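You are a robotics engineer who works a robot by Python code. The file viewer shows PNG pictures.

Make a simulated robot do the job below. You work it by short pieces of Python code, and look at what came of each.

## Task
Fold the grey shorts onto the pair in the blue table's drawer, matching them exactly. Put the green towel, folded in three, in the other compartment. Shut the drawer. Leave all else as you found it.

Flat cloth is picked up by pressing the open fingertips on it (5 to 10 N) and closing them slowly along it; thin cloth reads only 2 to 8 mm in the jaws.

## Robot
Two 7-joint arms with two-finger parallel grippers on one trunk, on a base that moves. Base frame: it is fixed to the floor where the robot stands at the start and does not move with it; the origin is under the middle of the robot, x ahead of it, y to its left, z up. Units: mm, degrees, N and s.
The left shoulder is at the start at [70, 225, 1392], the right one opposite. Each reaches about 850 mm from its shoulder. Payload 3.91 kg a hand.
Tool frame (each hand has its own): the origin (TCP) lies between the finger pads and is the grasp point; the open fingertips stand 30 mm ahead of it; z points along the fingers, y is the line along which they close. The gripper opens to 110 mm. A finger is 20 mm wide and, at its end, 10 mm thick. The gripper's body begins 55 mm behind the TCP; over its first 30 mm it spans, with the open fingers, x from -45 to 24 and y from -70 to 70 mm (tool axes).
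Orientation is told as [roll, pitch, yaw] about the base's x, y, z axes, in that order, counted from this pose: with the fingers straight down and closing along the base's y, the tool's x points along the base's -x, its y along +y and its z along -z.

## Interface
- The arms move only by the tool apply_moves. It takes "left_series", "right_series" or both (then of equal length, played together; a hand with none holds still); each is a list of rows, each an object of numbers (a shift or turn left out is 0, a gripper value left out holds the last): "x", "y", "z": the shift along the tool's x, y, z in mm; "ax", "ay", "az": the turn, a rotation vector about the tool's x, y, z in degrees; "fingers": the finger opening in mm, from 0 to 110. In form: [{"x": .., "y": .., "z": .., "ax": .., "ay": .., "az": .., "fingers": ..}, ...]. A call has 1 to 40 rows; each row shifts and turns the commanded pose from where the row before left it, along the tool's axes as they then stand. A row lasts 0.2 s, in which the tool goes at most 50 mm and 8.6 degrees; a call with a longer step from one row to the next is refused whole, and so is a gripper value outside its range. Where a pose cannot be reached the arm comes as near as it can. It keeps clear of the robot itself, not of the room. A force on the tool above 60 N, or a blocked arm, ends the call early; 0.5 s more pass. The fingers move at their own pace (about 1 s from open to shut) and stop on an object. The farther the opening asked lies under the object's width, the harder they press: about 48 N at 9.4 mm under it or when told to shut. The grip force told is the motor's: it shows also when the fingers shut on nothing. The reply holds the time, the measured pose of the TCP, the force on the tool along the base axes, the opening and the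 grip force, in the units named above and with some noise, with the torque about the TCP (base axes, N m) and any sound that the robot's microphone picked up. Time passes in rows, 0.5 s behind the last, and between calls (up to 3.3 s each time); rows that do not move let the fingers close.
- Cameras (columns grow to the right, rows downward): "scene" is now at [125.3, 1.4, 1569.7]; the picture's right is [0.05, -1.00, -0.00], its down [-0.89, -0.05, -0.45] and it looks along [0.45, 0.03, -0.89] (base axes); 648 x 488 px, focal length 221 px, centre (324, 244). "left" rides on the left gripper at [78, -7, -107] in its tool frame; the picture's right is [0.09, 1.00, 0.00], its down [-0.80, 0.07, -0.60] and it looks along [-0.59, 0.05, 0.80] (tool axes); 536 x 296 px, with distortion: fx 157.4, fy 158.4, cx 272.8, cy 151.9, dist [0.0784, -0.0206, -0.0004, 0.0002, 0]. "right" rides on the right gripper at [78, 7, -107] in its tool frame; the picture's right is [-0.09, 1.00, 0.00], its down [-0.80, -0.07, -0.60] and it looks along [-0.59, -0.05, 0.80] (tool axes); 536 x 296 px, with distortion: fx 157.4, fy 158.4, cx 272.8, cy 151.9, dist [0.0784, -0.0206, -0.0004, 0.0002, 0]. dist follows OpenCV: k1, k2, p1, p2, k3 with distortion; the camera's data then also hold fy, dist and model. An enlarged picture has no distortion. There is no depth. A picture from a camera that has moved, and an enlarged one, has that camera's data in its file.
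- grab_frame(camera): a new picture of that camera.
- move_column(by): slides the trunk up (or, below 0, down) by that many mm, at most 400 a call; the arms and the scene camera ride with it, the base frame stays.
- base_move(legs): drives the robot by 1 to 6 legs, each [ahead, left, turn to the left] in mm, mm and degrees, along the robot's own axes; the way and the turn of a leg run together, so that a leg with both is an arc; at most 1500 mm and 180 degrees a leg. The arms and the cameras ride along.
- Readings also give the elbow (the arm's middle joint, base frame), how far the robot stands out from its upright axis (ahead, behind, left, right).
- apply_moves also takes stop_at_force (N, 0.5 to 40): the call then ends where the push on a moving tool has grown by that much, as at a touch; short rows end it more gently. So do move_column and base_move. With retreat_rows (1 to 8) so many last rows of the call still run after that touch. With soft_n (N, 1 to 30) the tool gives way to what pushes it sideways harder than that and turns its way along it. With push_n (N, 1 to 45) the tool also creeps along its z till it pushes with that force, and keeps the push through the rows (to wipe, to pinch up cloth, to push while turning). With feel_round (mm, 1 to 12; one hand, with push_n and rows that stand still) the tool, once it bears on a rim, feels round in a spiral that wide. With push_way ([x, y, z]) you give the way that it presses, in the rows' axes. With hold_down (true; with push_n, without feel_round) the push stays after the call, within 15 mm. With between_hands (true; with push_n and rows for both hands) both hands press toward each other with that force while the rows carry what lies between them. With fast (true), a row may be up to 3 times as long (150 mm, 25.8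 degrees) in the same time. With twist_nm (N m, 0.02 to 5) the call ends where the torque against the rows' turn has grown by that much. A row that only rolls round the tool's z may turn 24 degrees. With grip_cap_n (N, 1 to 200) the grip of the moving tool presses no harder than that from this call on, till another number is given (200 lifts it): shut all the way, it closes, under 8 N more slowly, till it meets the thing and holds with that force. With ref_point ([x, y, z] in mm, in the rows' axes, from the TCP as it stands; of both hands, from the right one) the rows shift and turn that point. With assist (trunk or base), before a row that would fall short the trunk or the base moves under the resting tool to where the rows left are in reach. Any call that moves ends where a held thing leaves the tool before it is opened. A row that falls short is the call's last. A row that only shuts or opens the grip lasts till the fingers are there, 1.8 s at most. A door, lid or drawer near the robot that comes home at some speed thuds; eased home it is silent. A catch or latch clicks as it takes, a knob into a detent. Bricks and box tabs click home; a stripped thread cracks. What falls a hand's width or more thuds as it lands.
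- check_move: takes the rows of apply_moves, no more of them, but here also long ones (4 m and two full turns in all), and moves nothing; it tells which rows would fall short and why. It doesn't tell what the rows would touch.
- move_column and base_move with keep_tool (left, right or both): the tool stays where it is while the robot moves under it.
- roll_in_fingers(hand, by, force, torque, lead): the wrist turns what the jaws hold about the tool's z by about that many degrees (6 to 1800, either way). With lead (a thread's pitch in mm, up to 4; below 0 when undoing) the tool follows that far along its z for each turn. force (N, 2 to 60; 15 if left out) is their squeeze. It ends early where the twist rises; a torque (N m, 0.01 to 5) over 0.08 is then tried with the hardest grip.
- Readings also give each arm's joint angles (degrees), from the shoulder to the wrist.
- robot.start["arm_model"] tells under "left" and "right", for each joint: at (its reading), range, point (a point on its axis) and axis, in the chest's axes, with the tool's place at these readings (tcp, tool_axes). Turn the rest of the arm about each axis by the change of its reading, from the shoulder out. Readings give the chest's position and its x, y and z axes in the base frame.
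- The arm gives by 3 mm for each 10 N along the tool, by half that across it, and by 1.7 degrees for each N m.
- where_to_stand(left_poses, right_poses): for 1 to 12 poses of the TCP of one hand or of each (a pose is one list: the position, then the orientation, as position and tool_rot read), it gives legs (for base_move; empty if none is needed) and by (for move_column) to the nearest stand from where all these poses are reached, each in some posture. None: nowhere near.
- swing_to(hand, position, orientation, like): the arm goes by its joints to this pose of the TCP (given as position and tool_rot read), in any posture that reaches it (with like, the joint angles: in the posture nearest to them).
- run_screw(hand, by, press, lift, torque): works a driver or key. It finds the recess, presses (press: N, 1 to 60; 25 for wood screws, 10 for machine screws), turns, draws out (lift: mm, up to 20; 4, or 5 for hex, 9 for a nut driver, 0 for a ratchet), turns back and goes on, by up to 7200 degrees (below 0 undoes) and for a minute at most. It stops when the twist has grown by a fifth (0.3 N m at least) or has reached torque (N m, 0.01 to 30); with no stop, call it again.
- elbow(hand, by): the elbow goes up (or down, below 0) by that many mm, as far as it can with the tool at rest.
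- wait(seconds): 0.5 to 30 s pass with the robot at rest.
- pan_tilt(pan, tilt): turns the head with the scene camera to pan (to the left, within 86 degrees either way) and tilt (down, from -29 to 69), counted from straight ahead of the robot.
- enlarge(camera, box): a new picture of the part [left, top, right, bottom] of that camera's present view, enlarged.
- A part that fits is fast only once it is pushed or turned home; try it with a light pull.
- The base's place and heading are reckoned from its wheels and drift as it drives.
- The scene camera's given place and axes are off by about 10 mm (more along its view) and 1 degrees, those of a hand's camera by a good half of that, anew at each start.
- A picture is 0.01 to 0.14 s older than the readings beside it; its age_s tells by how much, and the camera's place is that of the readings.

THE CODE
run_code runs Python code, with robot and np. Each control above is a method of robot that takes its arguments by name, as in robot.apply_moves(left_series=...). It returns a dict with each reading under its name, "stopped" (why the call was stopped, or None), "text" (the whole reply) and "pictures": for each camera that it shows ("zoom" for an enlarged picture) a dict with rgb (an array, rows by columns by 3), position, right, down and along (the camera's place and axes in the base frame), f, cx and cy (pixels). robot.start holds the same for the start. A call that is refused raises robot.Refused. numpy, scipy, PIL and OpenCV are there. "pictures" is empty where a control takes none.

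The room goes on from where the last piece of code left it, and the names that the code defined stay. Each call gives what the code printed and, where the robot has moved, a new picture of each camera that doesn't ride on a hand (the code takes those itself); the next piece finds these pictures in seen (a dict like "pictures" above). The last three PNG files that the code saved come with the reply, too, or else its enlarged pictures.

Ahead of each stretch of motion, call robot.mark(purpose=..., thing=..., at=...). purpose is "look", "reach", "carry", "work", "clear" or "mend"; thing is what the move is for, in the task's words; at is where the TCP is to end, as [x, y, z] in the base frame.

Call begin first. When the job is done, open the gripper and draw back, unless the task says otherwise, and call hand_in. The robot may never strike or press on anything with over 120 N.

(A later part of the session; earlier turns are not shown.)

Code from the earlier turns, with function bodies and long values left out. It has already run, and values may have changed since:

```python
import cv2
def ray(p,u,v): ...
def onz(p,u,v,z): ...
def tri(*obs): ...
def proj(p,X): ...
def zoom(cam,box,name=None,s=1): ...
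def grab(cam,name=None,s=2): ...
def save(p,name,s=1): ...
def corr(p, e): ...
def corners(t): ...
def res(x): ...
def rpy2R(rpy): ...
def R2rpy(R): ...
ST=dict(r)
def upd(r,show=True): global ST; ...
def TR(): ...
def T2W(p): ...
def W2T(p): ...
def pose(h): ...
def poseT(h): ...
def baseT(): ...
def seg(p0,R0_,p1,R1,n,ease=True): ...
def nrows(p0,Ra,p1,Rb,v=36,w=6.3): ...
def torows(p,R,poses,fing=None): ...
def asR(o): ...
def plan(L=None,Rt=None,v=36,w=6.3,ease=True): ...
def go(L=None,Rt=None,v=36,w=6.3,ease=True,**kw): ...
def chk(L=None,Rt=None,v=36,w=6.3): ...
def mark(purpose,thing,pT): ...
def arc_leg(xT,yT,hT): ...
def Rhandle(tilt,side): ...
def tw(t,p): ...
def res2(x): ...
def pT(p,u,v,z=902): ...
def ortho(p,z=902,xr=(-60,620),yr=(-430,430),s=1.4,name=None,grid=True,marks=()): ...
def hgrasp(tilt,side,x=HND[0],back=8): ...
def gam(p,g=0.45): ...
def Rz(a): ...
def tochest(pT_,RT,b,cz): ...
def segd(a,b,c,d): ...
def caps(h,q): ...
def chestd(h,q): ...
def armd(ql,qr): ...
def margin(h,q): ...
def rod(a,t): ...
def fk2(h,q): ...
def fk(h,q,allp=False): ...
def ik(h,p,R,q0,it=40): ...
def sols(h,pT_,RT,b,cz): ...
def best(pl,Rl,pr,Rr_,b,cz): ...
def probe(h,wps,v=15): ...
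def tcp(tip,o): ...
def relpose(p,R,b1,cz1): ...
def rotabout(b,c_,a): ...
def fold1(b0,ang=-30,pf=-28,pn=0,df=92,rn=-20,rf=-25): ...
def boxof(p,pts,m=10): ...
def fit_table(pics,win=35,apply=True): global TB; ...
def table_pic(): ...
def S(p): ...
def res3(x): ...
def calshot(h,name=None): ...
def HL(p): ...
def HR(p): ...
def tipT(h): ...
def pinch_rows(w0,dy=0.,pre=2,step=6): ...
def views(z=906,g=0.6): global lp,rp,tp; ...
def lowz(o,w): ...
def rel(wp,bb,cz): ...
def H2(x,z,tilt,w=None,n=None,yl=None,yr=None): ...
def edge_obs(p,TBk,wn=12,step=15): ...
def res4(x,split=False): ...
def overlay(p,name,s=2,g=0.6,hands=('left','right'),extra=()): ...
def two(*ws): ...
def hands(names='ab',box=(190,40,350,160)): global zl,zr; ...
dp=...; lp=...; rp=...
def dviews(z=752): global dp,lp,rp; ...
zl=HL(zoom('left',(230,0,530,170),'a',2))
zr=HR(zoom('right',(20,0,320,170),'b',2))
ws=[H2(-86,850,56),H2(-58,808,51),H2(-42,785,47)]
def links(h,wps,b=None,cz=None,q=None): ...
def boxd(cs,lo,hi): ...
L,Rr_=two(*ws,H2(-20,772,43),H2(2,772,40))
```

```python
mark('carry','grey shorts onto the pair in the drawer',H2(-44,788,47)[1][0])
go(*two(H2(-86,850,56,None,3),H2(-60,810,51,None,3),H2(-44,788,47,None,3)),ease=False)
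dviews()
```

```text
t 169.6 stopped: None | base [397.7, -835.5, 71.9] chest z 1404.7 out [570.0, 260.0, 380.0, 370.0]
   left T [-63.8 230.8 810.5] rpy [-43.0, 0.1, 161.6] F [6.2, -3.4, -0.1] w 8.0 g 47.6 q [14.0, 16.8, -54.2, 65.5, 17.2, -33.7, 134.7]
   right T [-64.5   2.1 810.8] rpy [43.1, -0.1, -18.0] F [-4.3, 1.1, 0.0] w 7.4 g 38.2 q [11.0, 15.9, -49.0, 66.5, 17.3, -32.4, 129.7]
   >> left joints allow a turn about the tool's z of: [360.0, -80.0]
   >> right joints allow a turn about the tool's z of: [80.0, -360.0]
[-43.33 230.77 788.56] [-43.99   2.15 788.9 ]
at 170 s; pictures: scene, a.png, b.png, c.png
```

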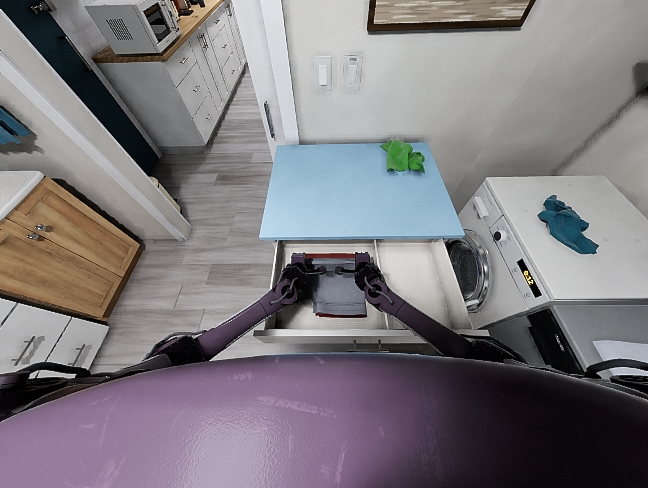

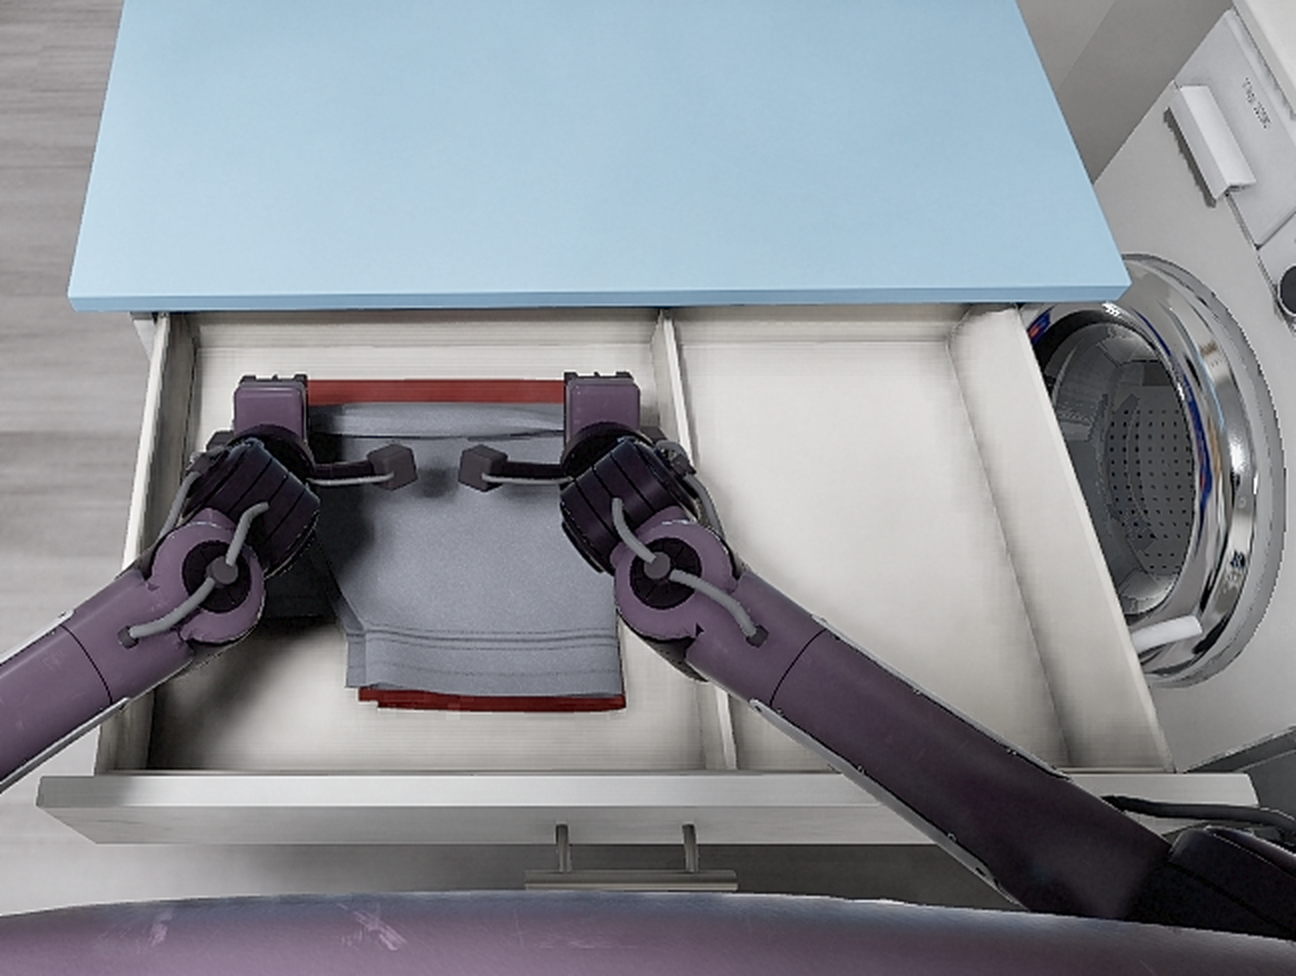

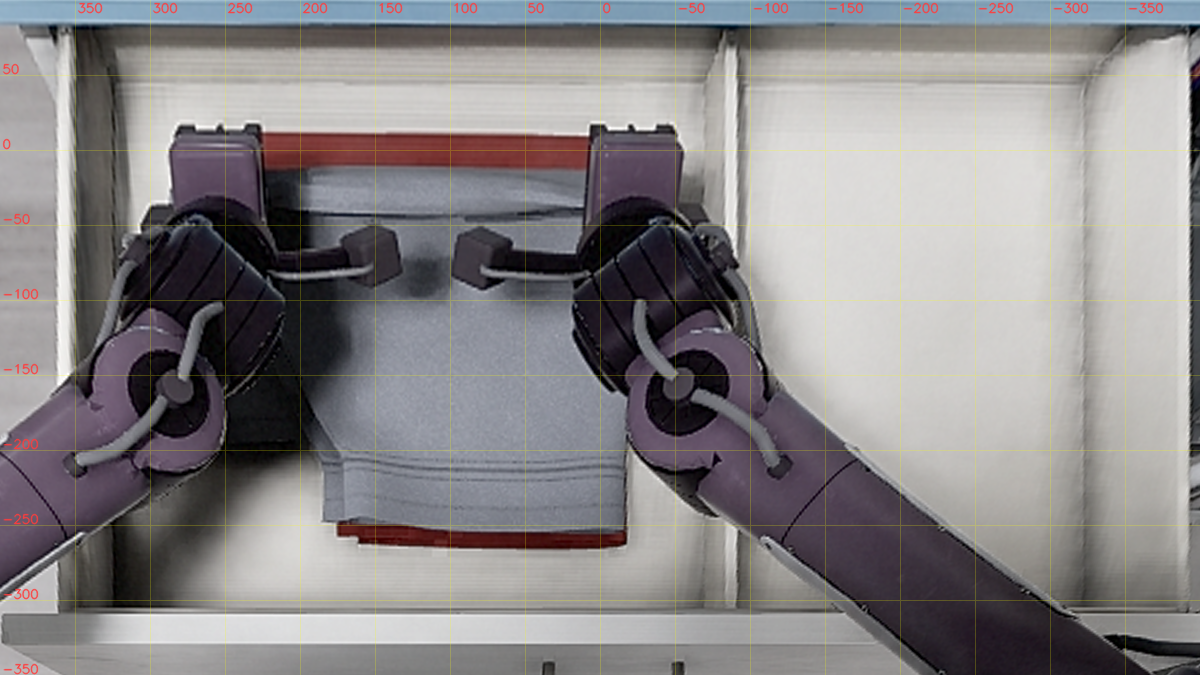

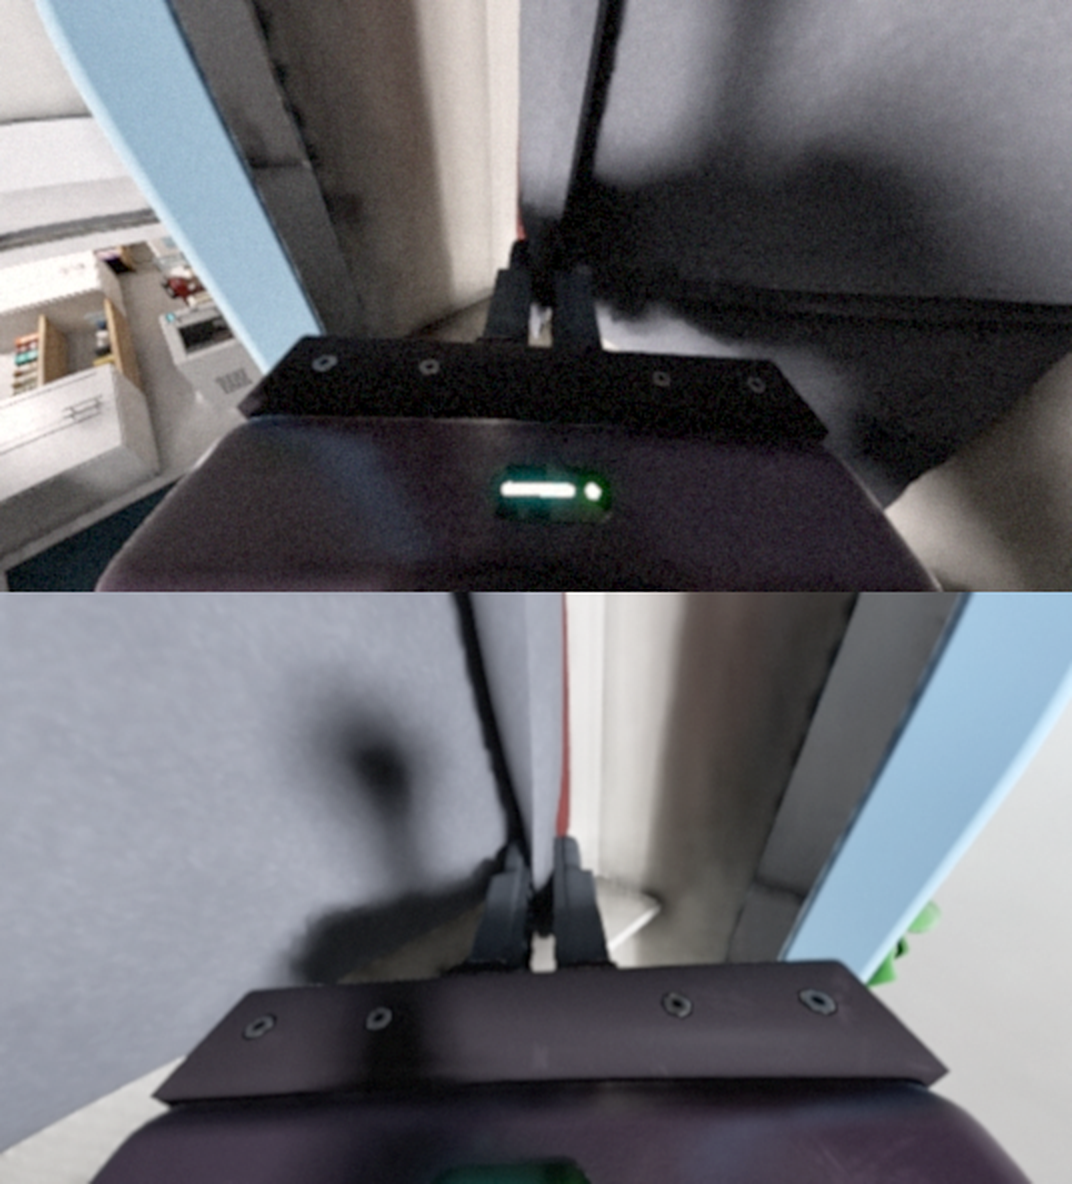

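```python
ws=[H2(-43,786,46,26,4),H2(-18,785,42,None,3),H2(5,786,38,None,3)]
chk(*two(*ws))
L,Rr_=two(*ws)
for h,W in(('left',L),('right',Rr_)):
    for q,e,cs in links(h,W):
        print(h,q.round(),round(e,1),'front',boxd(cs,(-348,-375,720),(-328,375,872)),'slab',boxd(cs,(0,-391,876),(587,391,900)))
mark('clear','grey shorts',ws[-1][1][0])
go(L,Rr_,ease=False)
dviews()
```

```text
10 rows: every row is in reach
left [ 15.  16. -55.  63.  18. -32. 135.] 0.3 front 70 slab 45
left [ 18.  12. -56.  55.  20. -26. 135.] 0.0 front 69 slab 27
left [ 21.   9. -57.  47.  22. -20. 136.] 0.0 front 72 slab 11
right [ 12.  15. -49.  64.  18. -31. 130.] 0.2 front 69 slab 45
right [ 15.  12. -50.  56.  20. -25. 131.] 0.0 front 69 slab 27
right [ 18.   9. -51.  48.  22. -18. 131.] 0.0 front 72 slab 11
t 172.9 stopped: None | base [397.7, -835.6, 71.9] chest z 1404.7 out [620.0, 260.0, 340.0, 340.0]
   left T [-16.9 235.5 804.7] rpy [-52.0, -0.3, 161.9] F [-1.3, -2.1, -0.9] w 25.8 g 0.0 q [19.2, 10.0, -54.9, 49.4, 22.9, -20.5, 134.1]
   right T [-17.3  -2.2 803.9] rpy [51.7, -0.1, -19.0] F [1.5, -1.0, -0.9] w 25.6 g 0.2 q [16.9, 9.3, -49.2, 50.4, 22.1, -19.1, 129.6]
   >> left joints allow a turn about the tool's z of: [360.0, -80.0]
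   >> right joints allow a turn about the tool's z of: [80.0, -360.0]
[  6.76 235.73 786.23] [  6.2   -2.51 785.31]
at 173 s; pictures: scene, a.png, b.png, c.png
```

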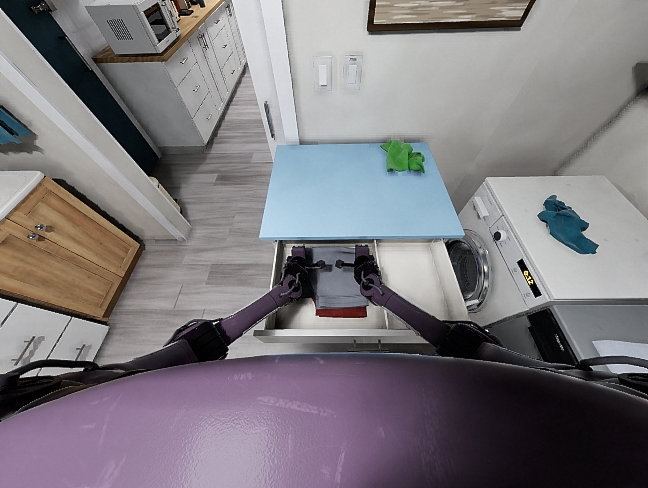

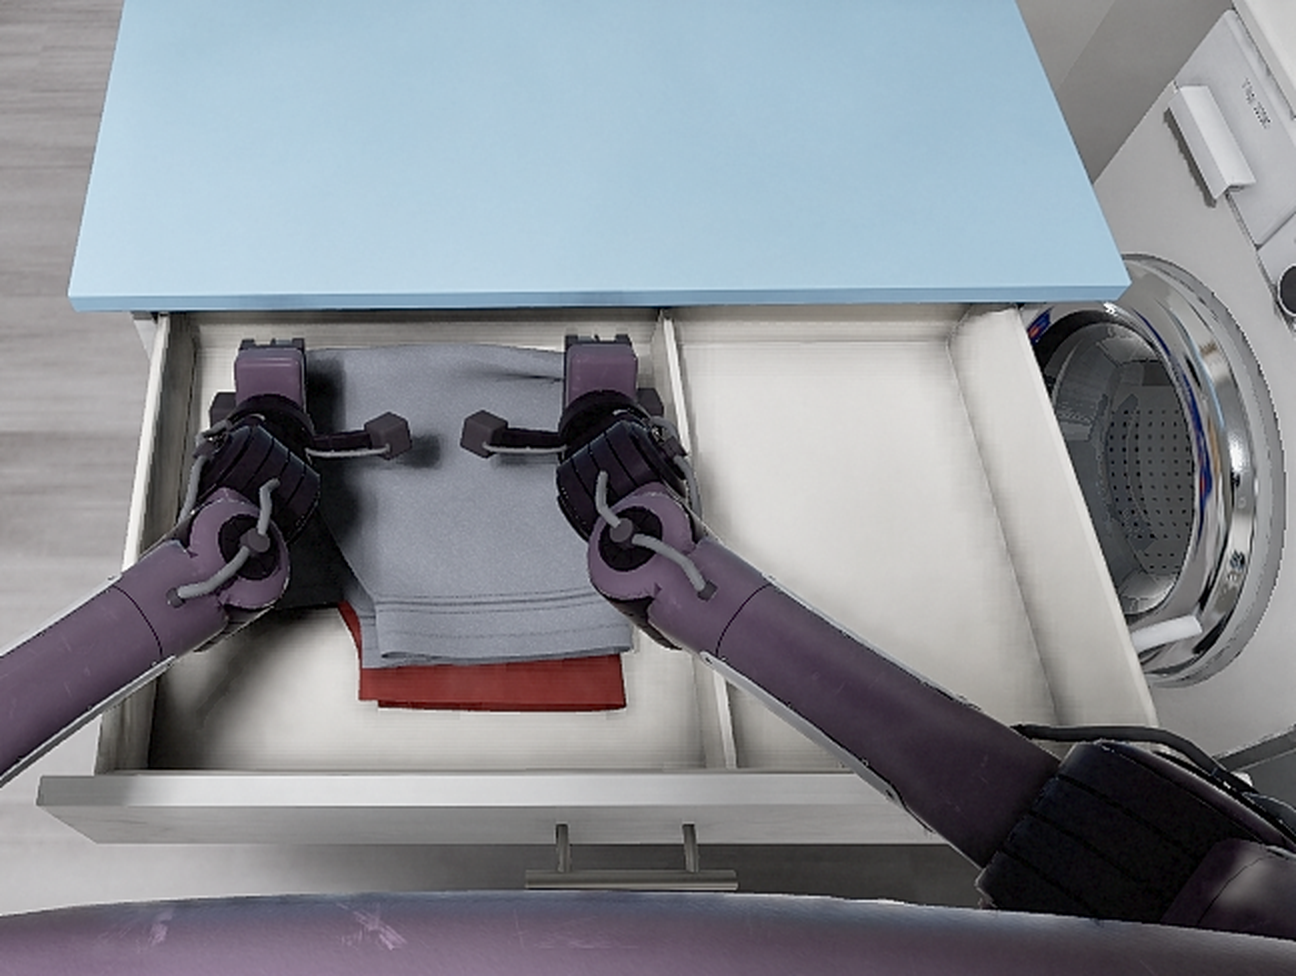

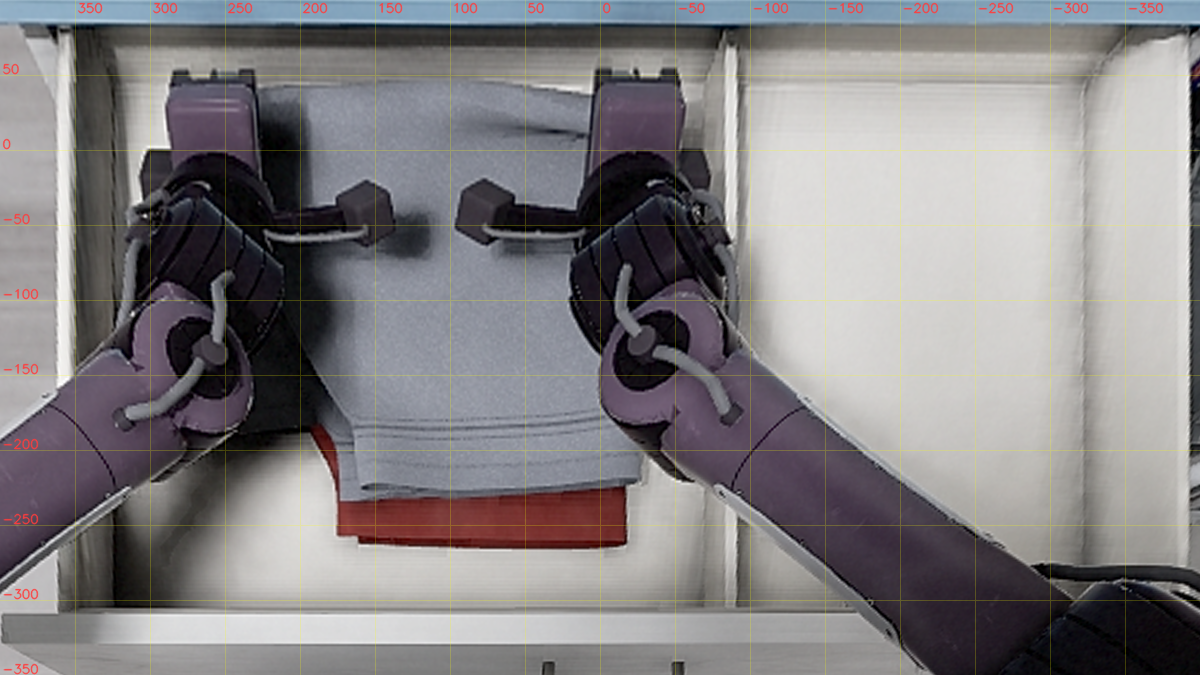

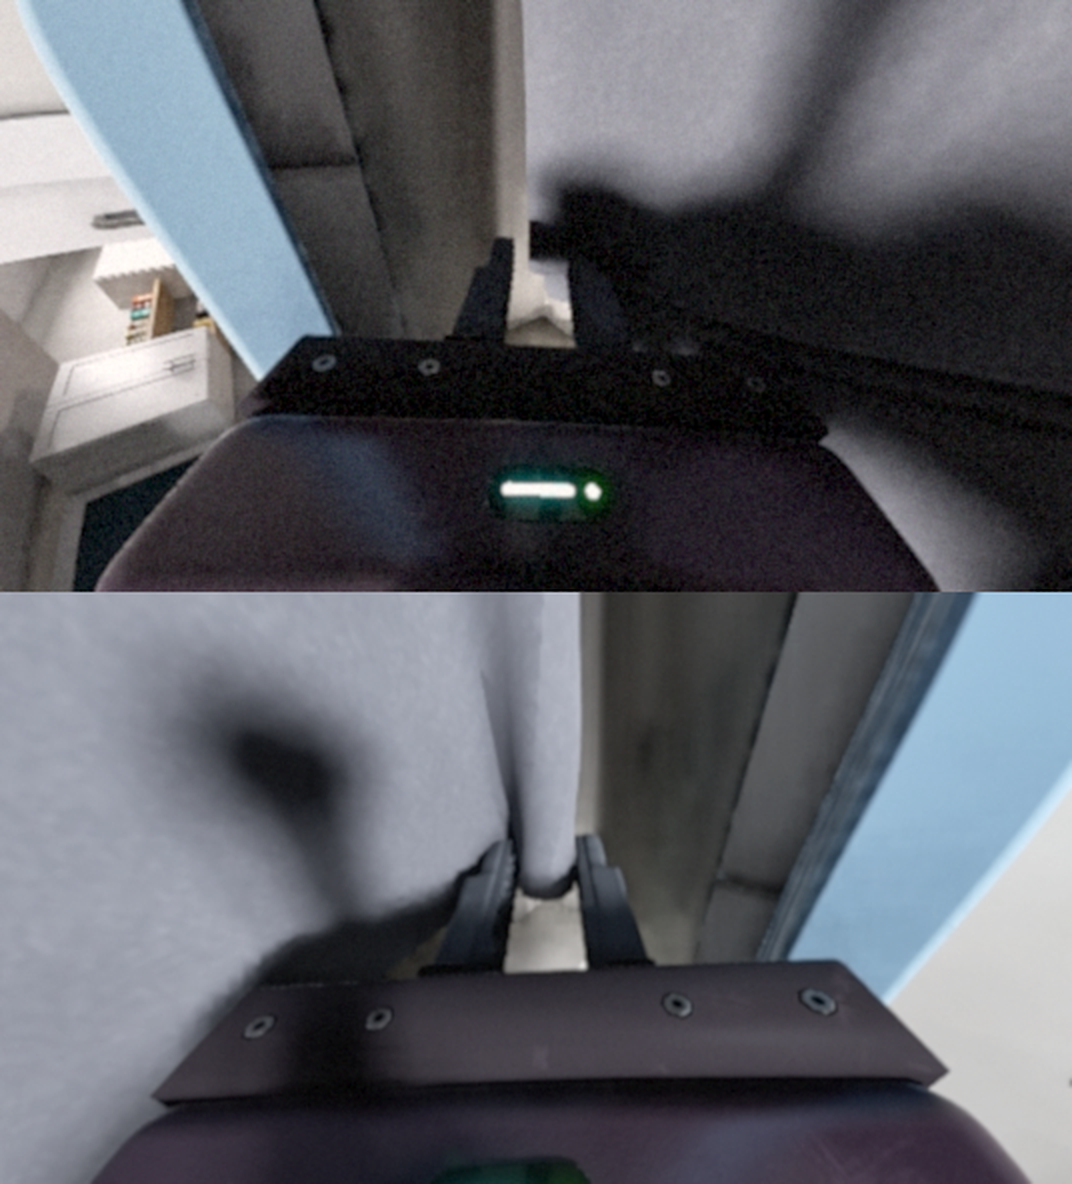

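```python
zl=HL(zoom('left',(200,40,360,180)));zr=HR(zoom('right',(190,40,350,180)))
save(np.hstack([gam(zl,0.4)['rgb'],gam(zr,0.6)['rgb']]),'a',1.6)
p=S(grab('scene'));z1=S(zoom('scene',boxof(p,[[60,330,750],[60,-70,750],[-300,330,750],[-300,-70,750]],2)));save(gam(z1,0.6),'b',2)
```

```text
at 173 s; pictures: a.png, b.png
```

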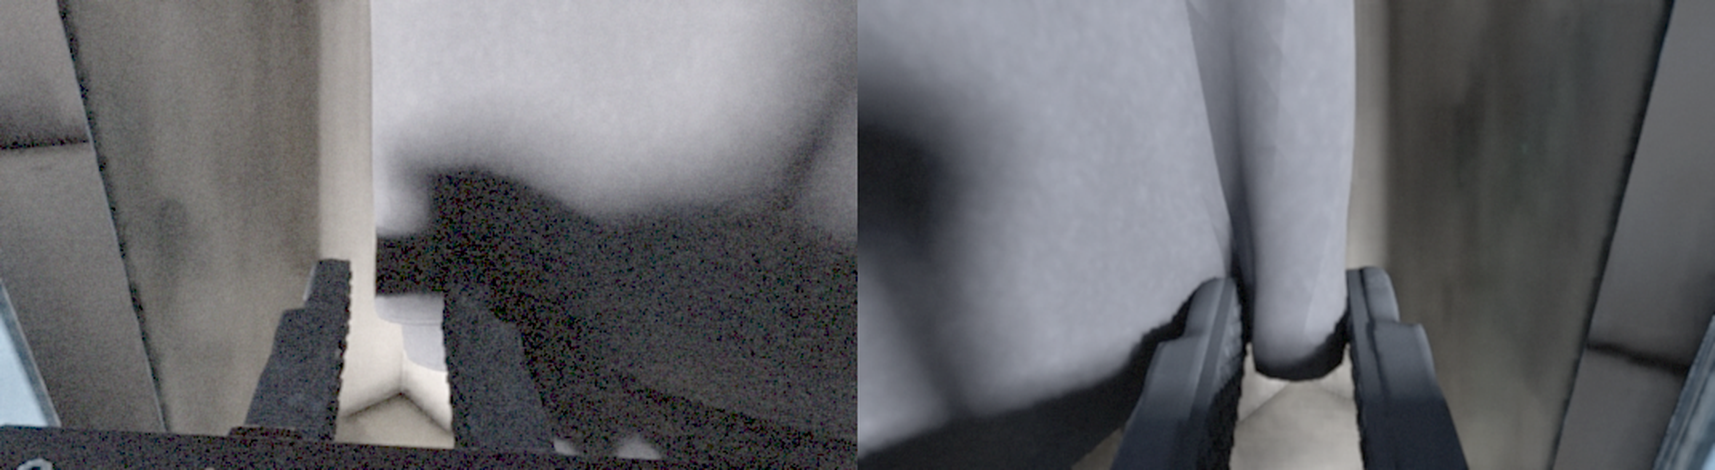

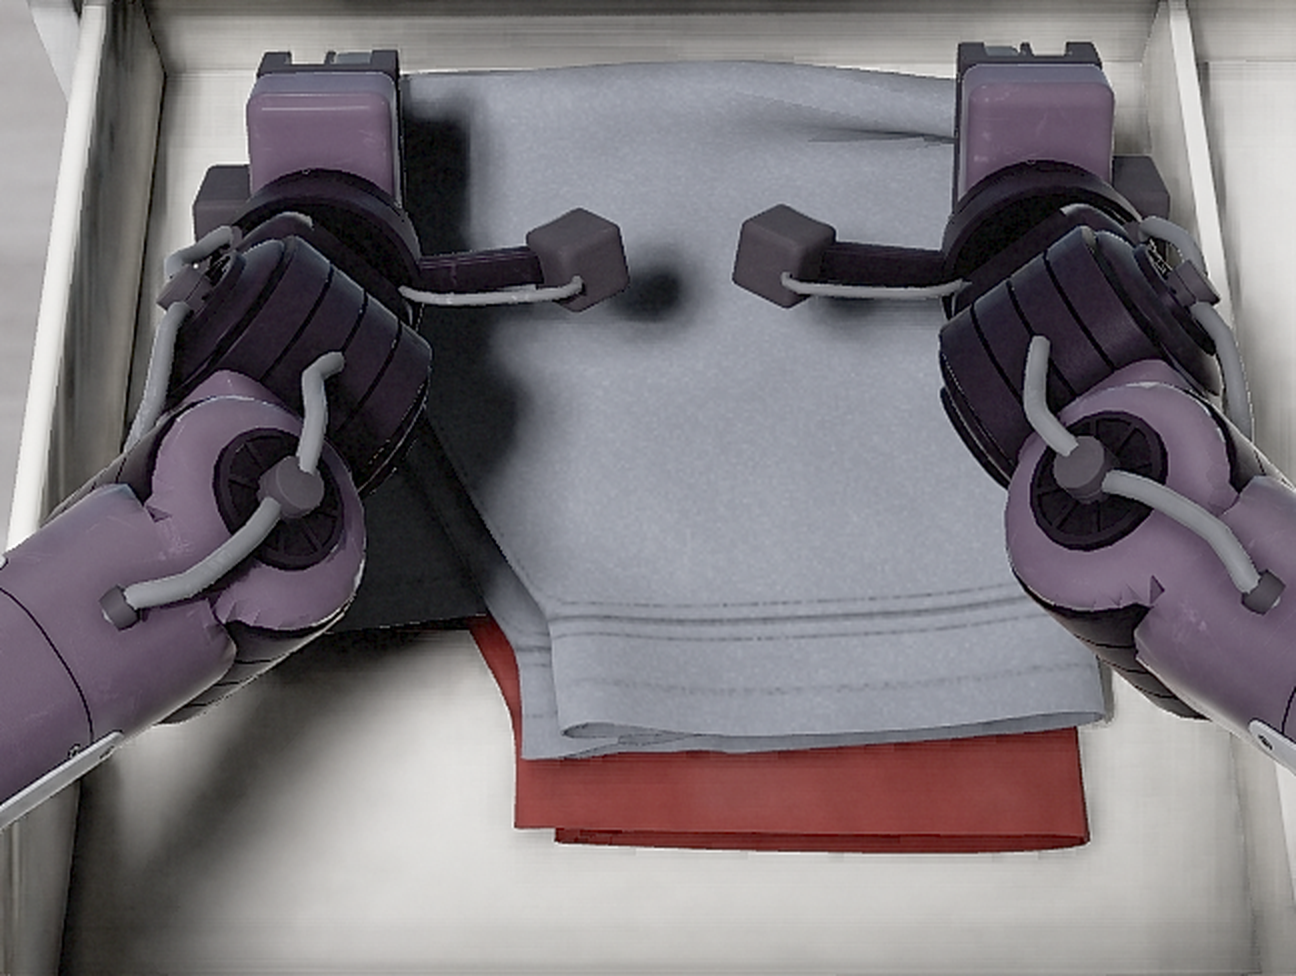

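```python
ws=[H2(2,797,38,48,4,yl=235,yr=-2),H2(-40,840,44,None,3,yl=236,yr=-3),H2(-110,900,55,None,3,yl=255,yr=-22),H2(-135,945,62,None,3,yl=310,yr=-85)]
L,Rr_=two(*ws)
chk(L,Rr_)
for h,W in(('left',L),('right',Rr_)):
    for q,e,cs in links(h,W):
        print(h,q.round(),round(e,1),'front',boxd(cs,(-348,-375,720),(-328,375,872)),'slab',boxd(cs,(0,-391,876),(587,391,900)),'side',boxd(cs,(-330,328,720),(50,342,865)),'div',boxd(cs,(-330,-80,720),(50,-70,865)))
mark('clear','grey shorts',ws[-1][1][0])
go(L,Rr_,ease=False)
dviews()
```

```text
13 rows: every row is in reach
left [ 19.  11. -55.  52.  22. -22. 134.] 0.2 front 75 slab 14 side 45 div 204
left [ 12.  20. -52.  76.  19. -38. 131.] 0.0 front 101 slab 35 side 58 div 215
left [  2.  29. -42. 102.   6. -59. 134.] 0.0 front 115 slab 96 side 65 div 264
left [-10.  23. -14. 113. -24. -69. 138.] 0.0 front 141 slab 130 side 71 div 339
right [ 16.  11. -49.  54.  21. -20. 129.] 0.0 front 75 slab 14 side 229 div 20
right [  9.  19. -47.  77.  19. -37. 127.] 0.0 front 100 slab 35 side 239 div 33
right [ -2.  27. -37. 102.   7. -58. 129.] 0.0 front 115 slab 96 side 286 div 45
right [-12.  20.  -9. 113. -25. -68. 134.] 0.0 front 141 slab 130 side 367 div 69
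t 176.8 stopped: None | base [397.7, -835.6, 71.9] chest z 1404.9 out [490.0, 260.0, 410.0, 400.0]
   left T [-151.2  308.2  970.8] rpy [-28.2, -0.1, 162.0] F [-0.1, -0.3, -0.7] w 47.9 g 0.0 q [-10.8, 24.1, -15.2, 114.1, -22.0, -68.3, 137.9]
   right T [-149.8  -85.3  970.6] rpy [28.4, 0.0, -18.1] F [1.9, -0.2, -0.4] w 47.7 g 0.2 q [-13.4, 21.1, -9.4, 114.3, -23.5, -67.2, 133.1]
   >> left joints allow a turn about the tool's z of: [360.0, -110.0]
   >> right joints allow a turn about the tool's z of: [100.0, -360.0]
[-137.03  308.36  944.36] [-135.57  -85.19  944.21]
at 177 s; pictures: scene, a.png, b.png, c.png
```

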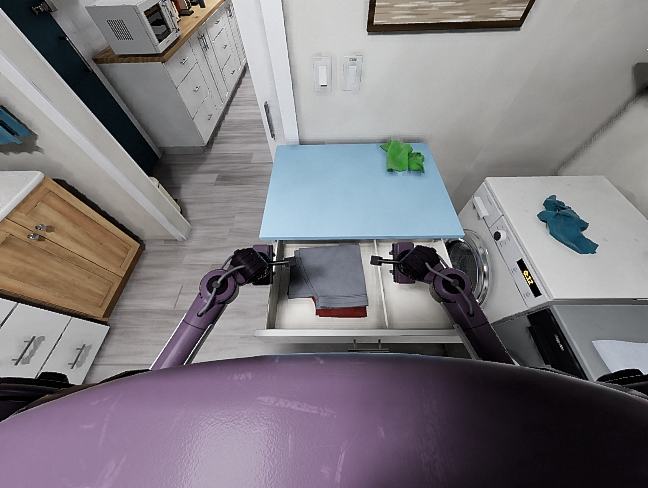

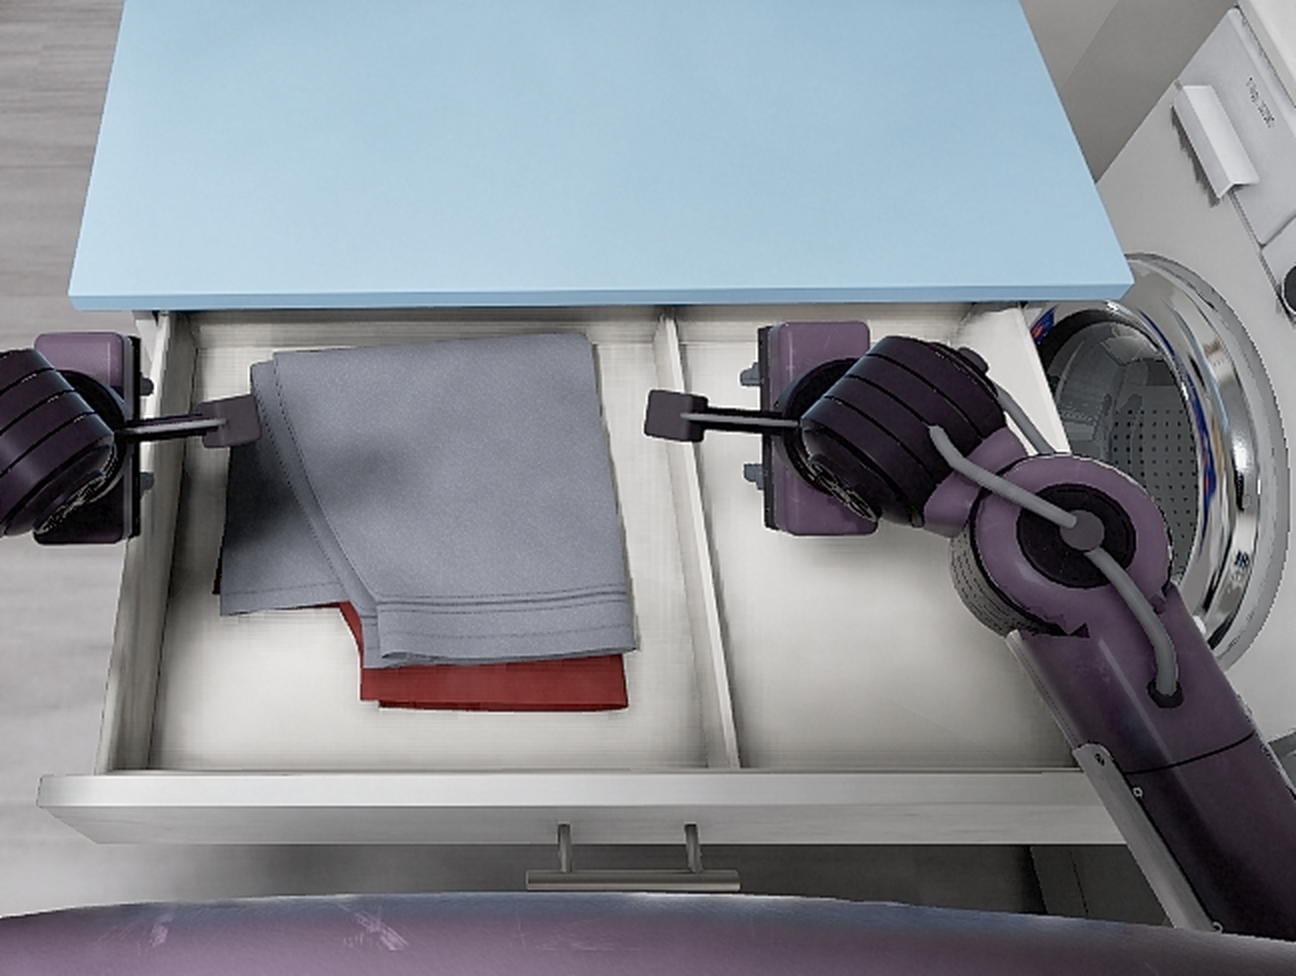

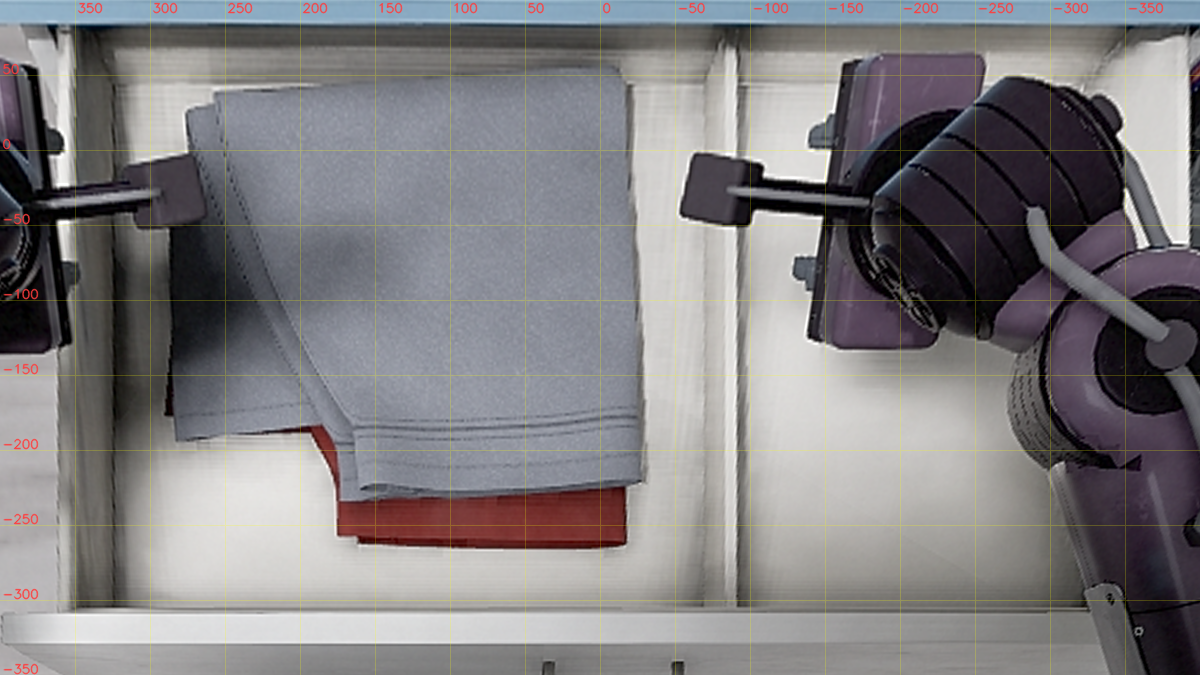

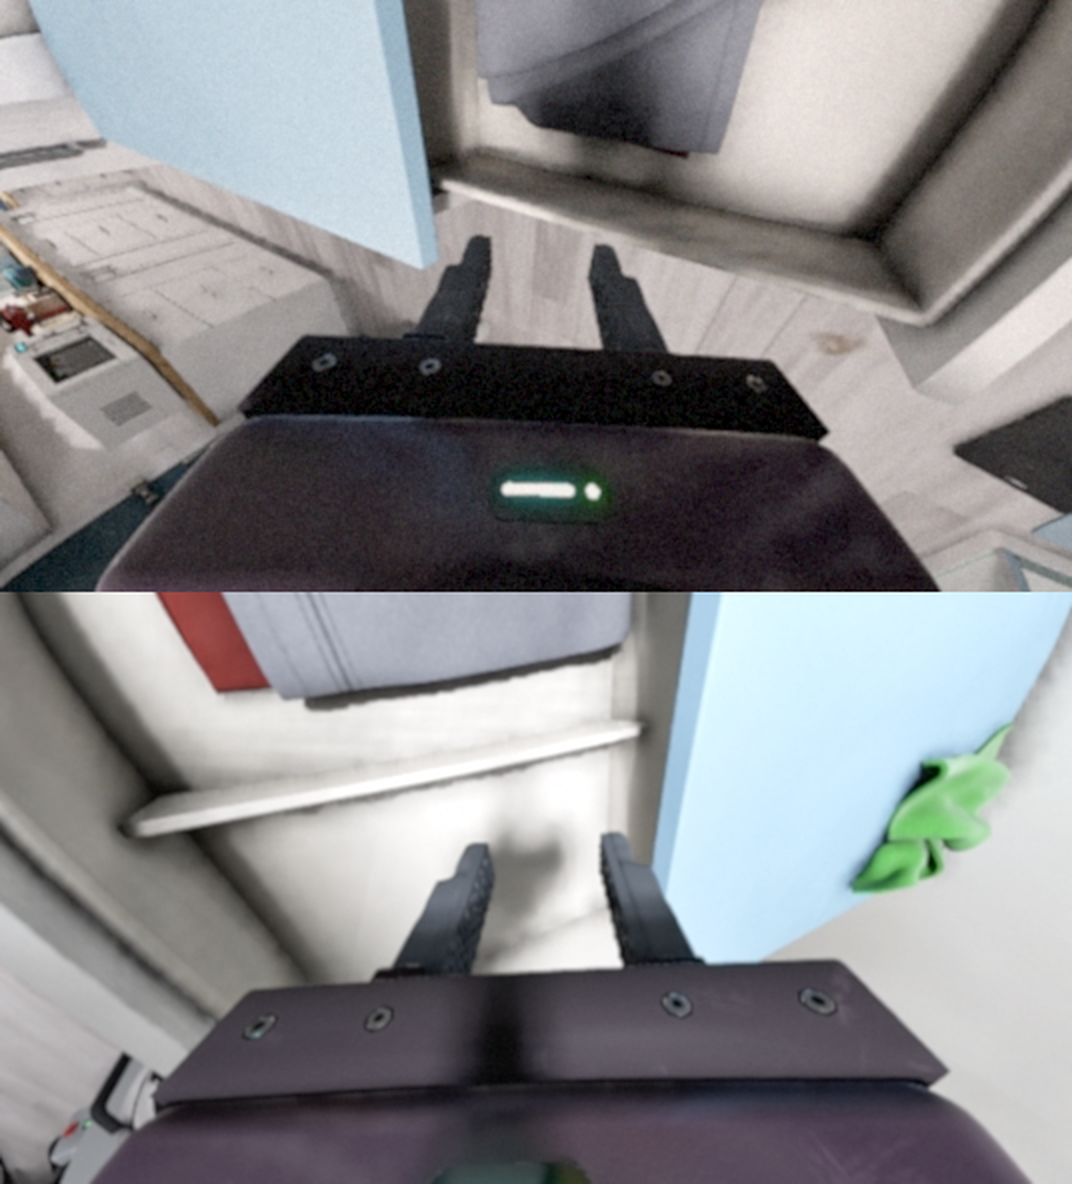

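```python
p=S(grab('scene'));z1=S(zoom('scene',boxof(p,[[75,330,750],[75,-70,750],[-300,330,750],[-300,-70,750]],2)));save(gam(z1,0.6),'a',2)
zl=HL(zoom('left',(220,0,400,100)));zr=HR(zoom('right',(60,0,340,80)))
save(gam(zl,0.55),'b',2);save(gam(zr,0.8),'c',2)
print(zl['rgb'].shape,zr['rgb'].shape)
```

```text
(294, 536, 3) (294, 536, 3)
at 177 s; pictures: a.png, b.png, c.png
```

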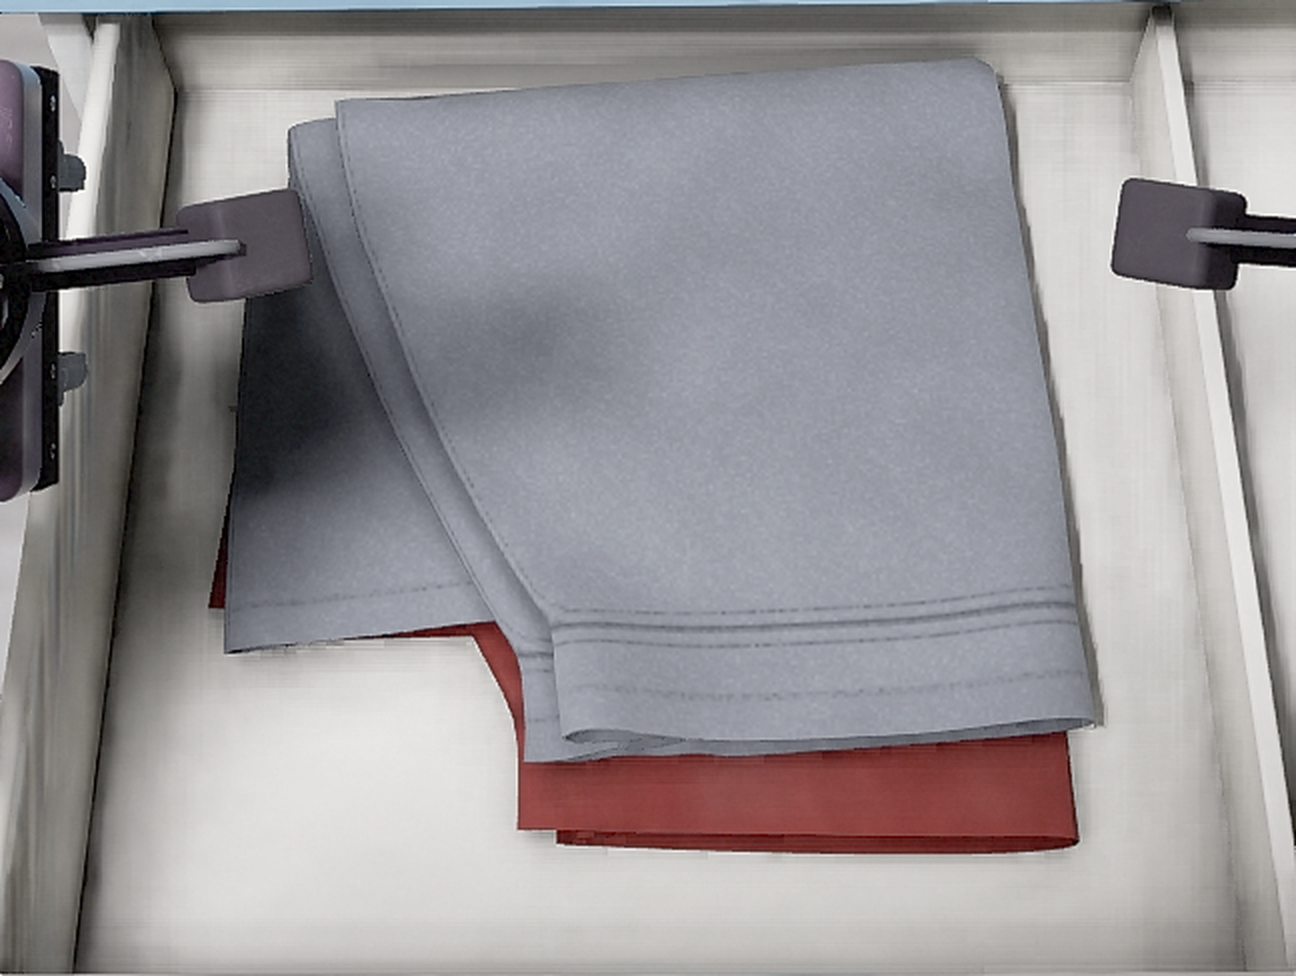

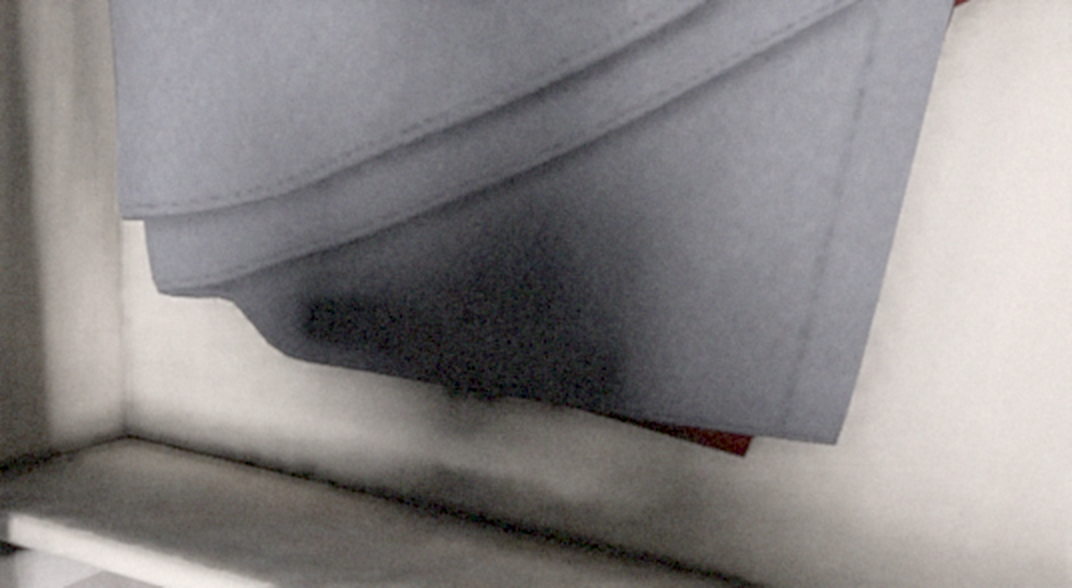

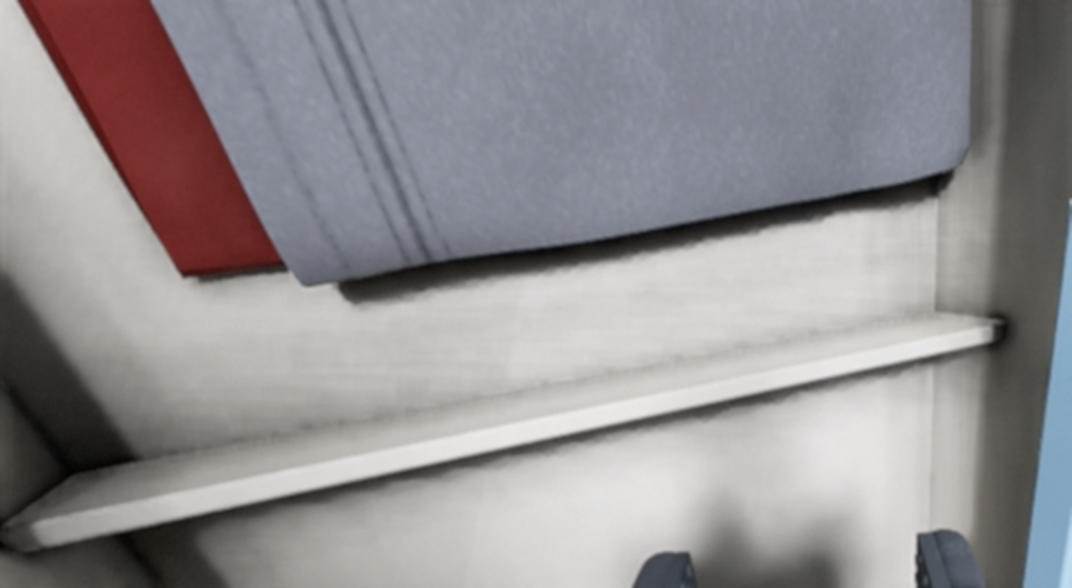

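```python
def tr(nm,*o):
    x,e=tri(*[(p,u/2,v/2) for p,u,v in o]);print(nm,W2T(x).round(1),e);return W2T(x)
tr('grey hem',(z1,225,654),(zl,836,444))
tr('red hem',(z1,209,607),(zl,745,456))
tr('grey back L top',(z1,336,101),(zl,121,219))
tr('grey back L 2',(z1,288,129),(zl,160,293))
tr('grey waist R',(z1,1097,722),(zr,305,285))
tr('red waist R',(z1,1079,842),(zr,184,275))
tr('grey back R',(z1,992,66),(zr,964,158))
tr('grey band R',(z1,1075,603),(zr,424,262))
for nm,u,v,z in(('grey waist L top',562,737,765),('grey waist L low',525,762,755),('red waist L top',518,829,748),('red waist L low',557,843,742),('div top',1162,8,850)):
    print(nm,pT(z1,u/2,v/2,z).round(1))
tr('div top back',(z1,1162,8),(zr,1000,330))
tr('floor back div',(z1,1132,81),(zr,935,312))
```

```text
grey hem [-194.6  284.1  752.2] [1.3, 1.3]
red hem [-172.   294.1  738.2] [1.0, 1.0]
grey back L top [ 36.7 257.7 757.3] [1.0, 1.0]
grey back L 2 [ 30.3 278.4 745.5] [0.6, 0.6]
grey waist R [-225.5  -22.6  770.6] [2.3, 2.3]
red waist R [-259.9  -16.6  746. ] [2.1, 2.1]
grey back R [ 23.1  -5.3 797.3] [1.6, 1.6]
grey band R [-188.5  -18.4  784.9] [0.8, 0.8]
grey waist L top [-228.9  160.   765. ]
grey waist L low [-234.7  173.3  755. ]
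red waist L top [-255.9  175.6  748. ]
red waist L low [-259.2  162.3  742. ]
div top [ 16.2 -62.8 850. ]
div top back [ 54.1 -75.2 792. ] [1.9, 1.9]
floor back div [ 42.2 -68.2 755.4] [1.6, 1.6]
at 177 s; pictures: none, as the robot has not moved
```

```python
pics={k:v for k,v in list(globals().items()) if isinstance(v,dict) and 'rgb' in v}
ims=[]
for k,v in pics.items():
    im=cv2.resize(gam(v,0.6)['rgb'],(260,196));cv2.putText(im,k,(4,20),0,0.7,(255,255,0),2);ims.append(im)
while len(ims)%7: ims.append(np.zeros_like(ims[0]))
save(np.vstack([np.hstack(ims[i:i+7]) for i in range(0,len(ims),7)]),'a')
import os;print(os.listdir('.'))
```

```text
['now.json', '.link', '.new', 'a.png', '.mark', 'c.png', '.shown', 'z.png', 'printed.txt', 'left.png', 'pics', 'b.png', 'right.png']
at 177 s; pictures: a.png
```

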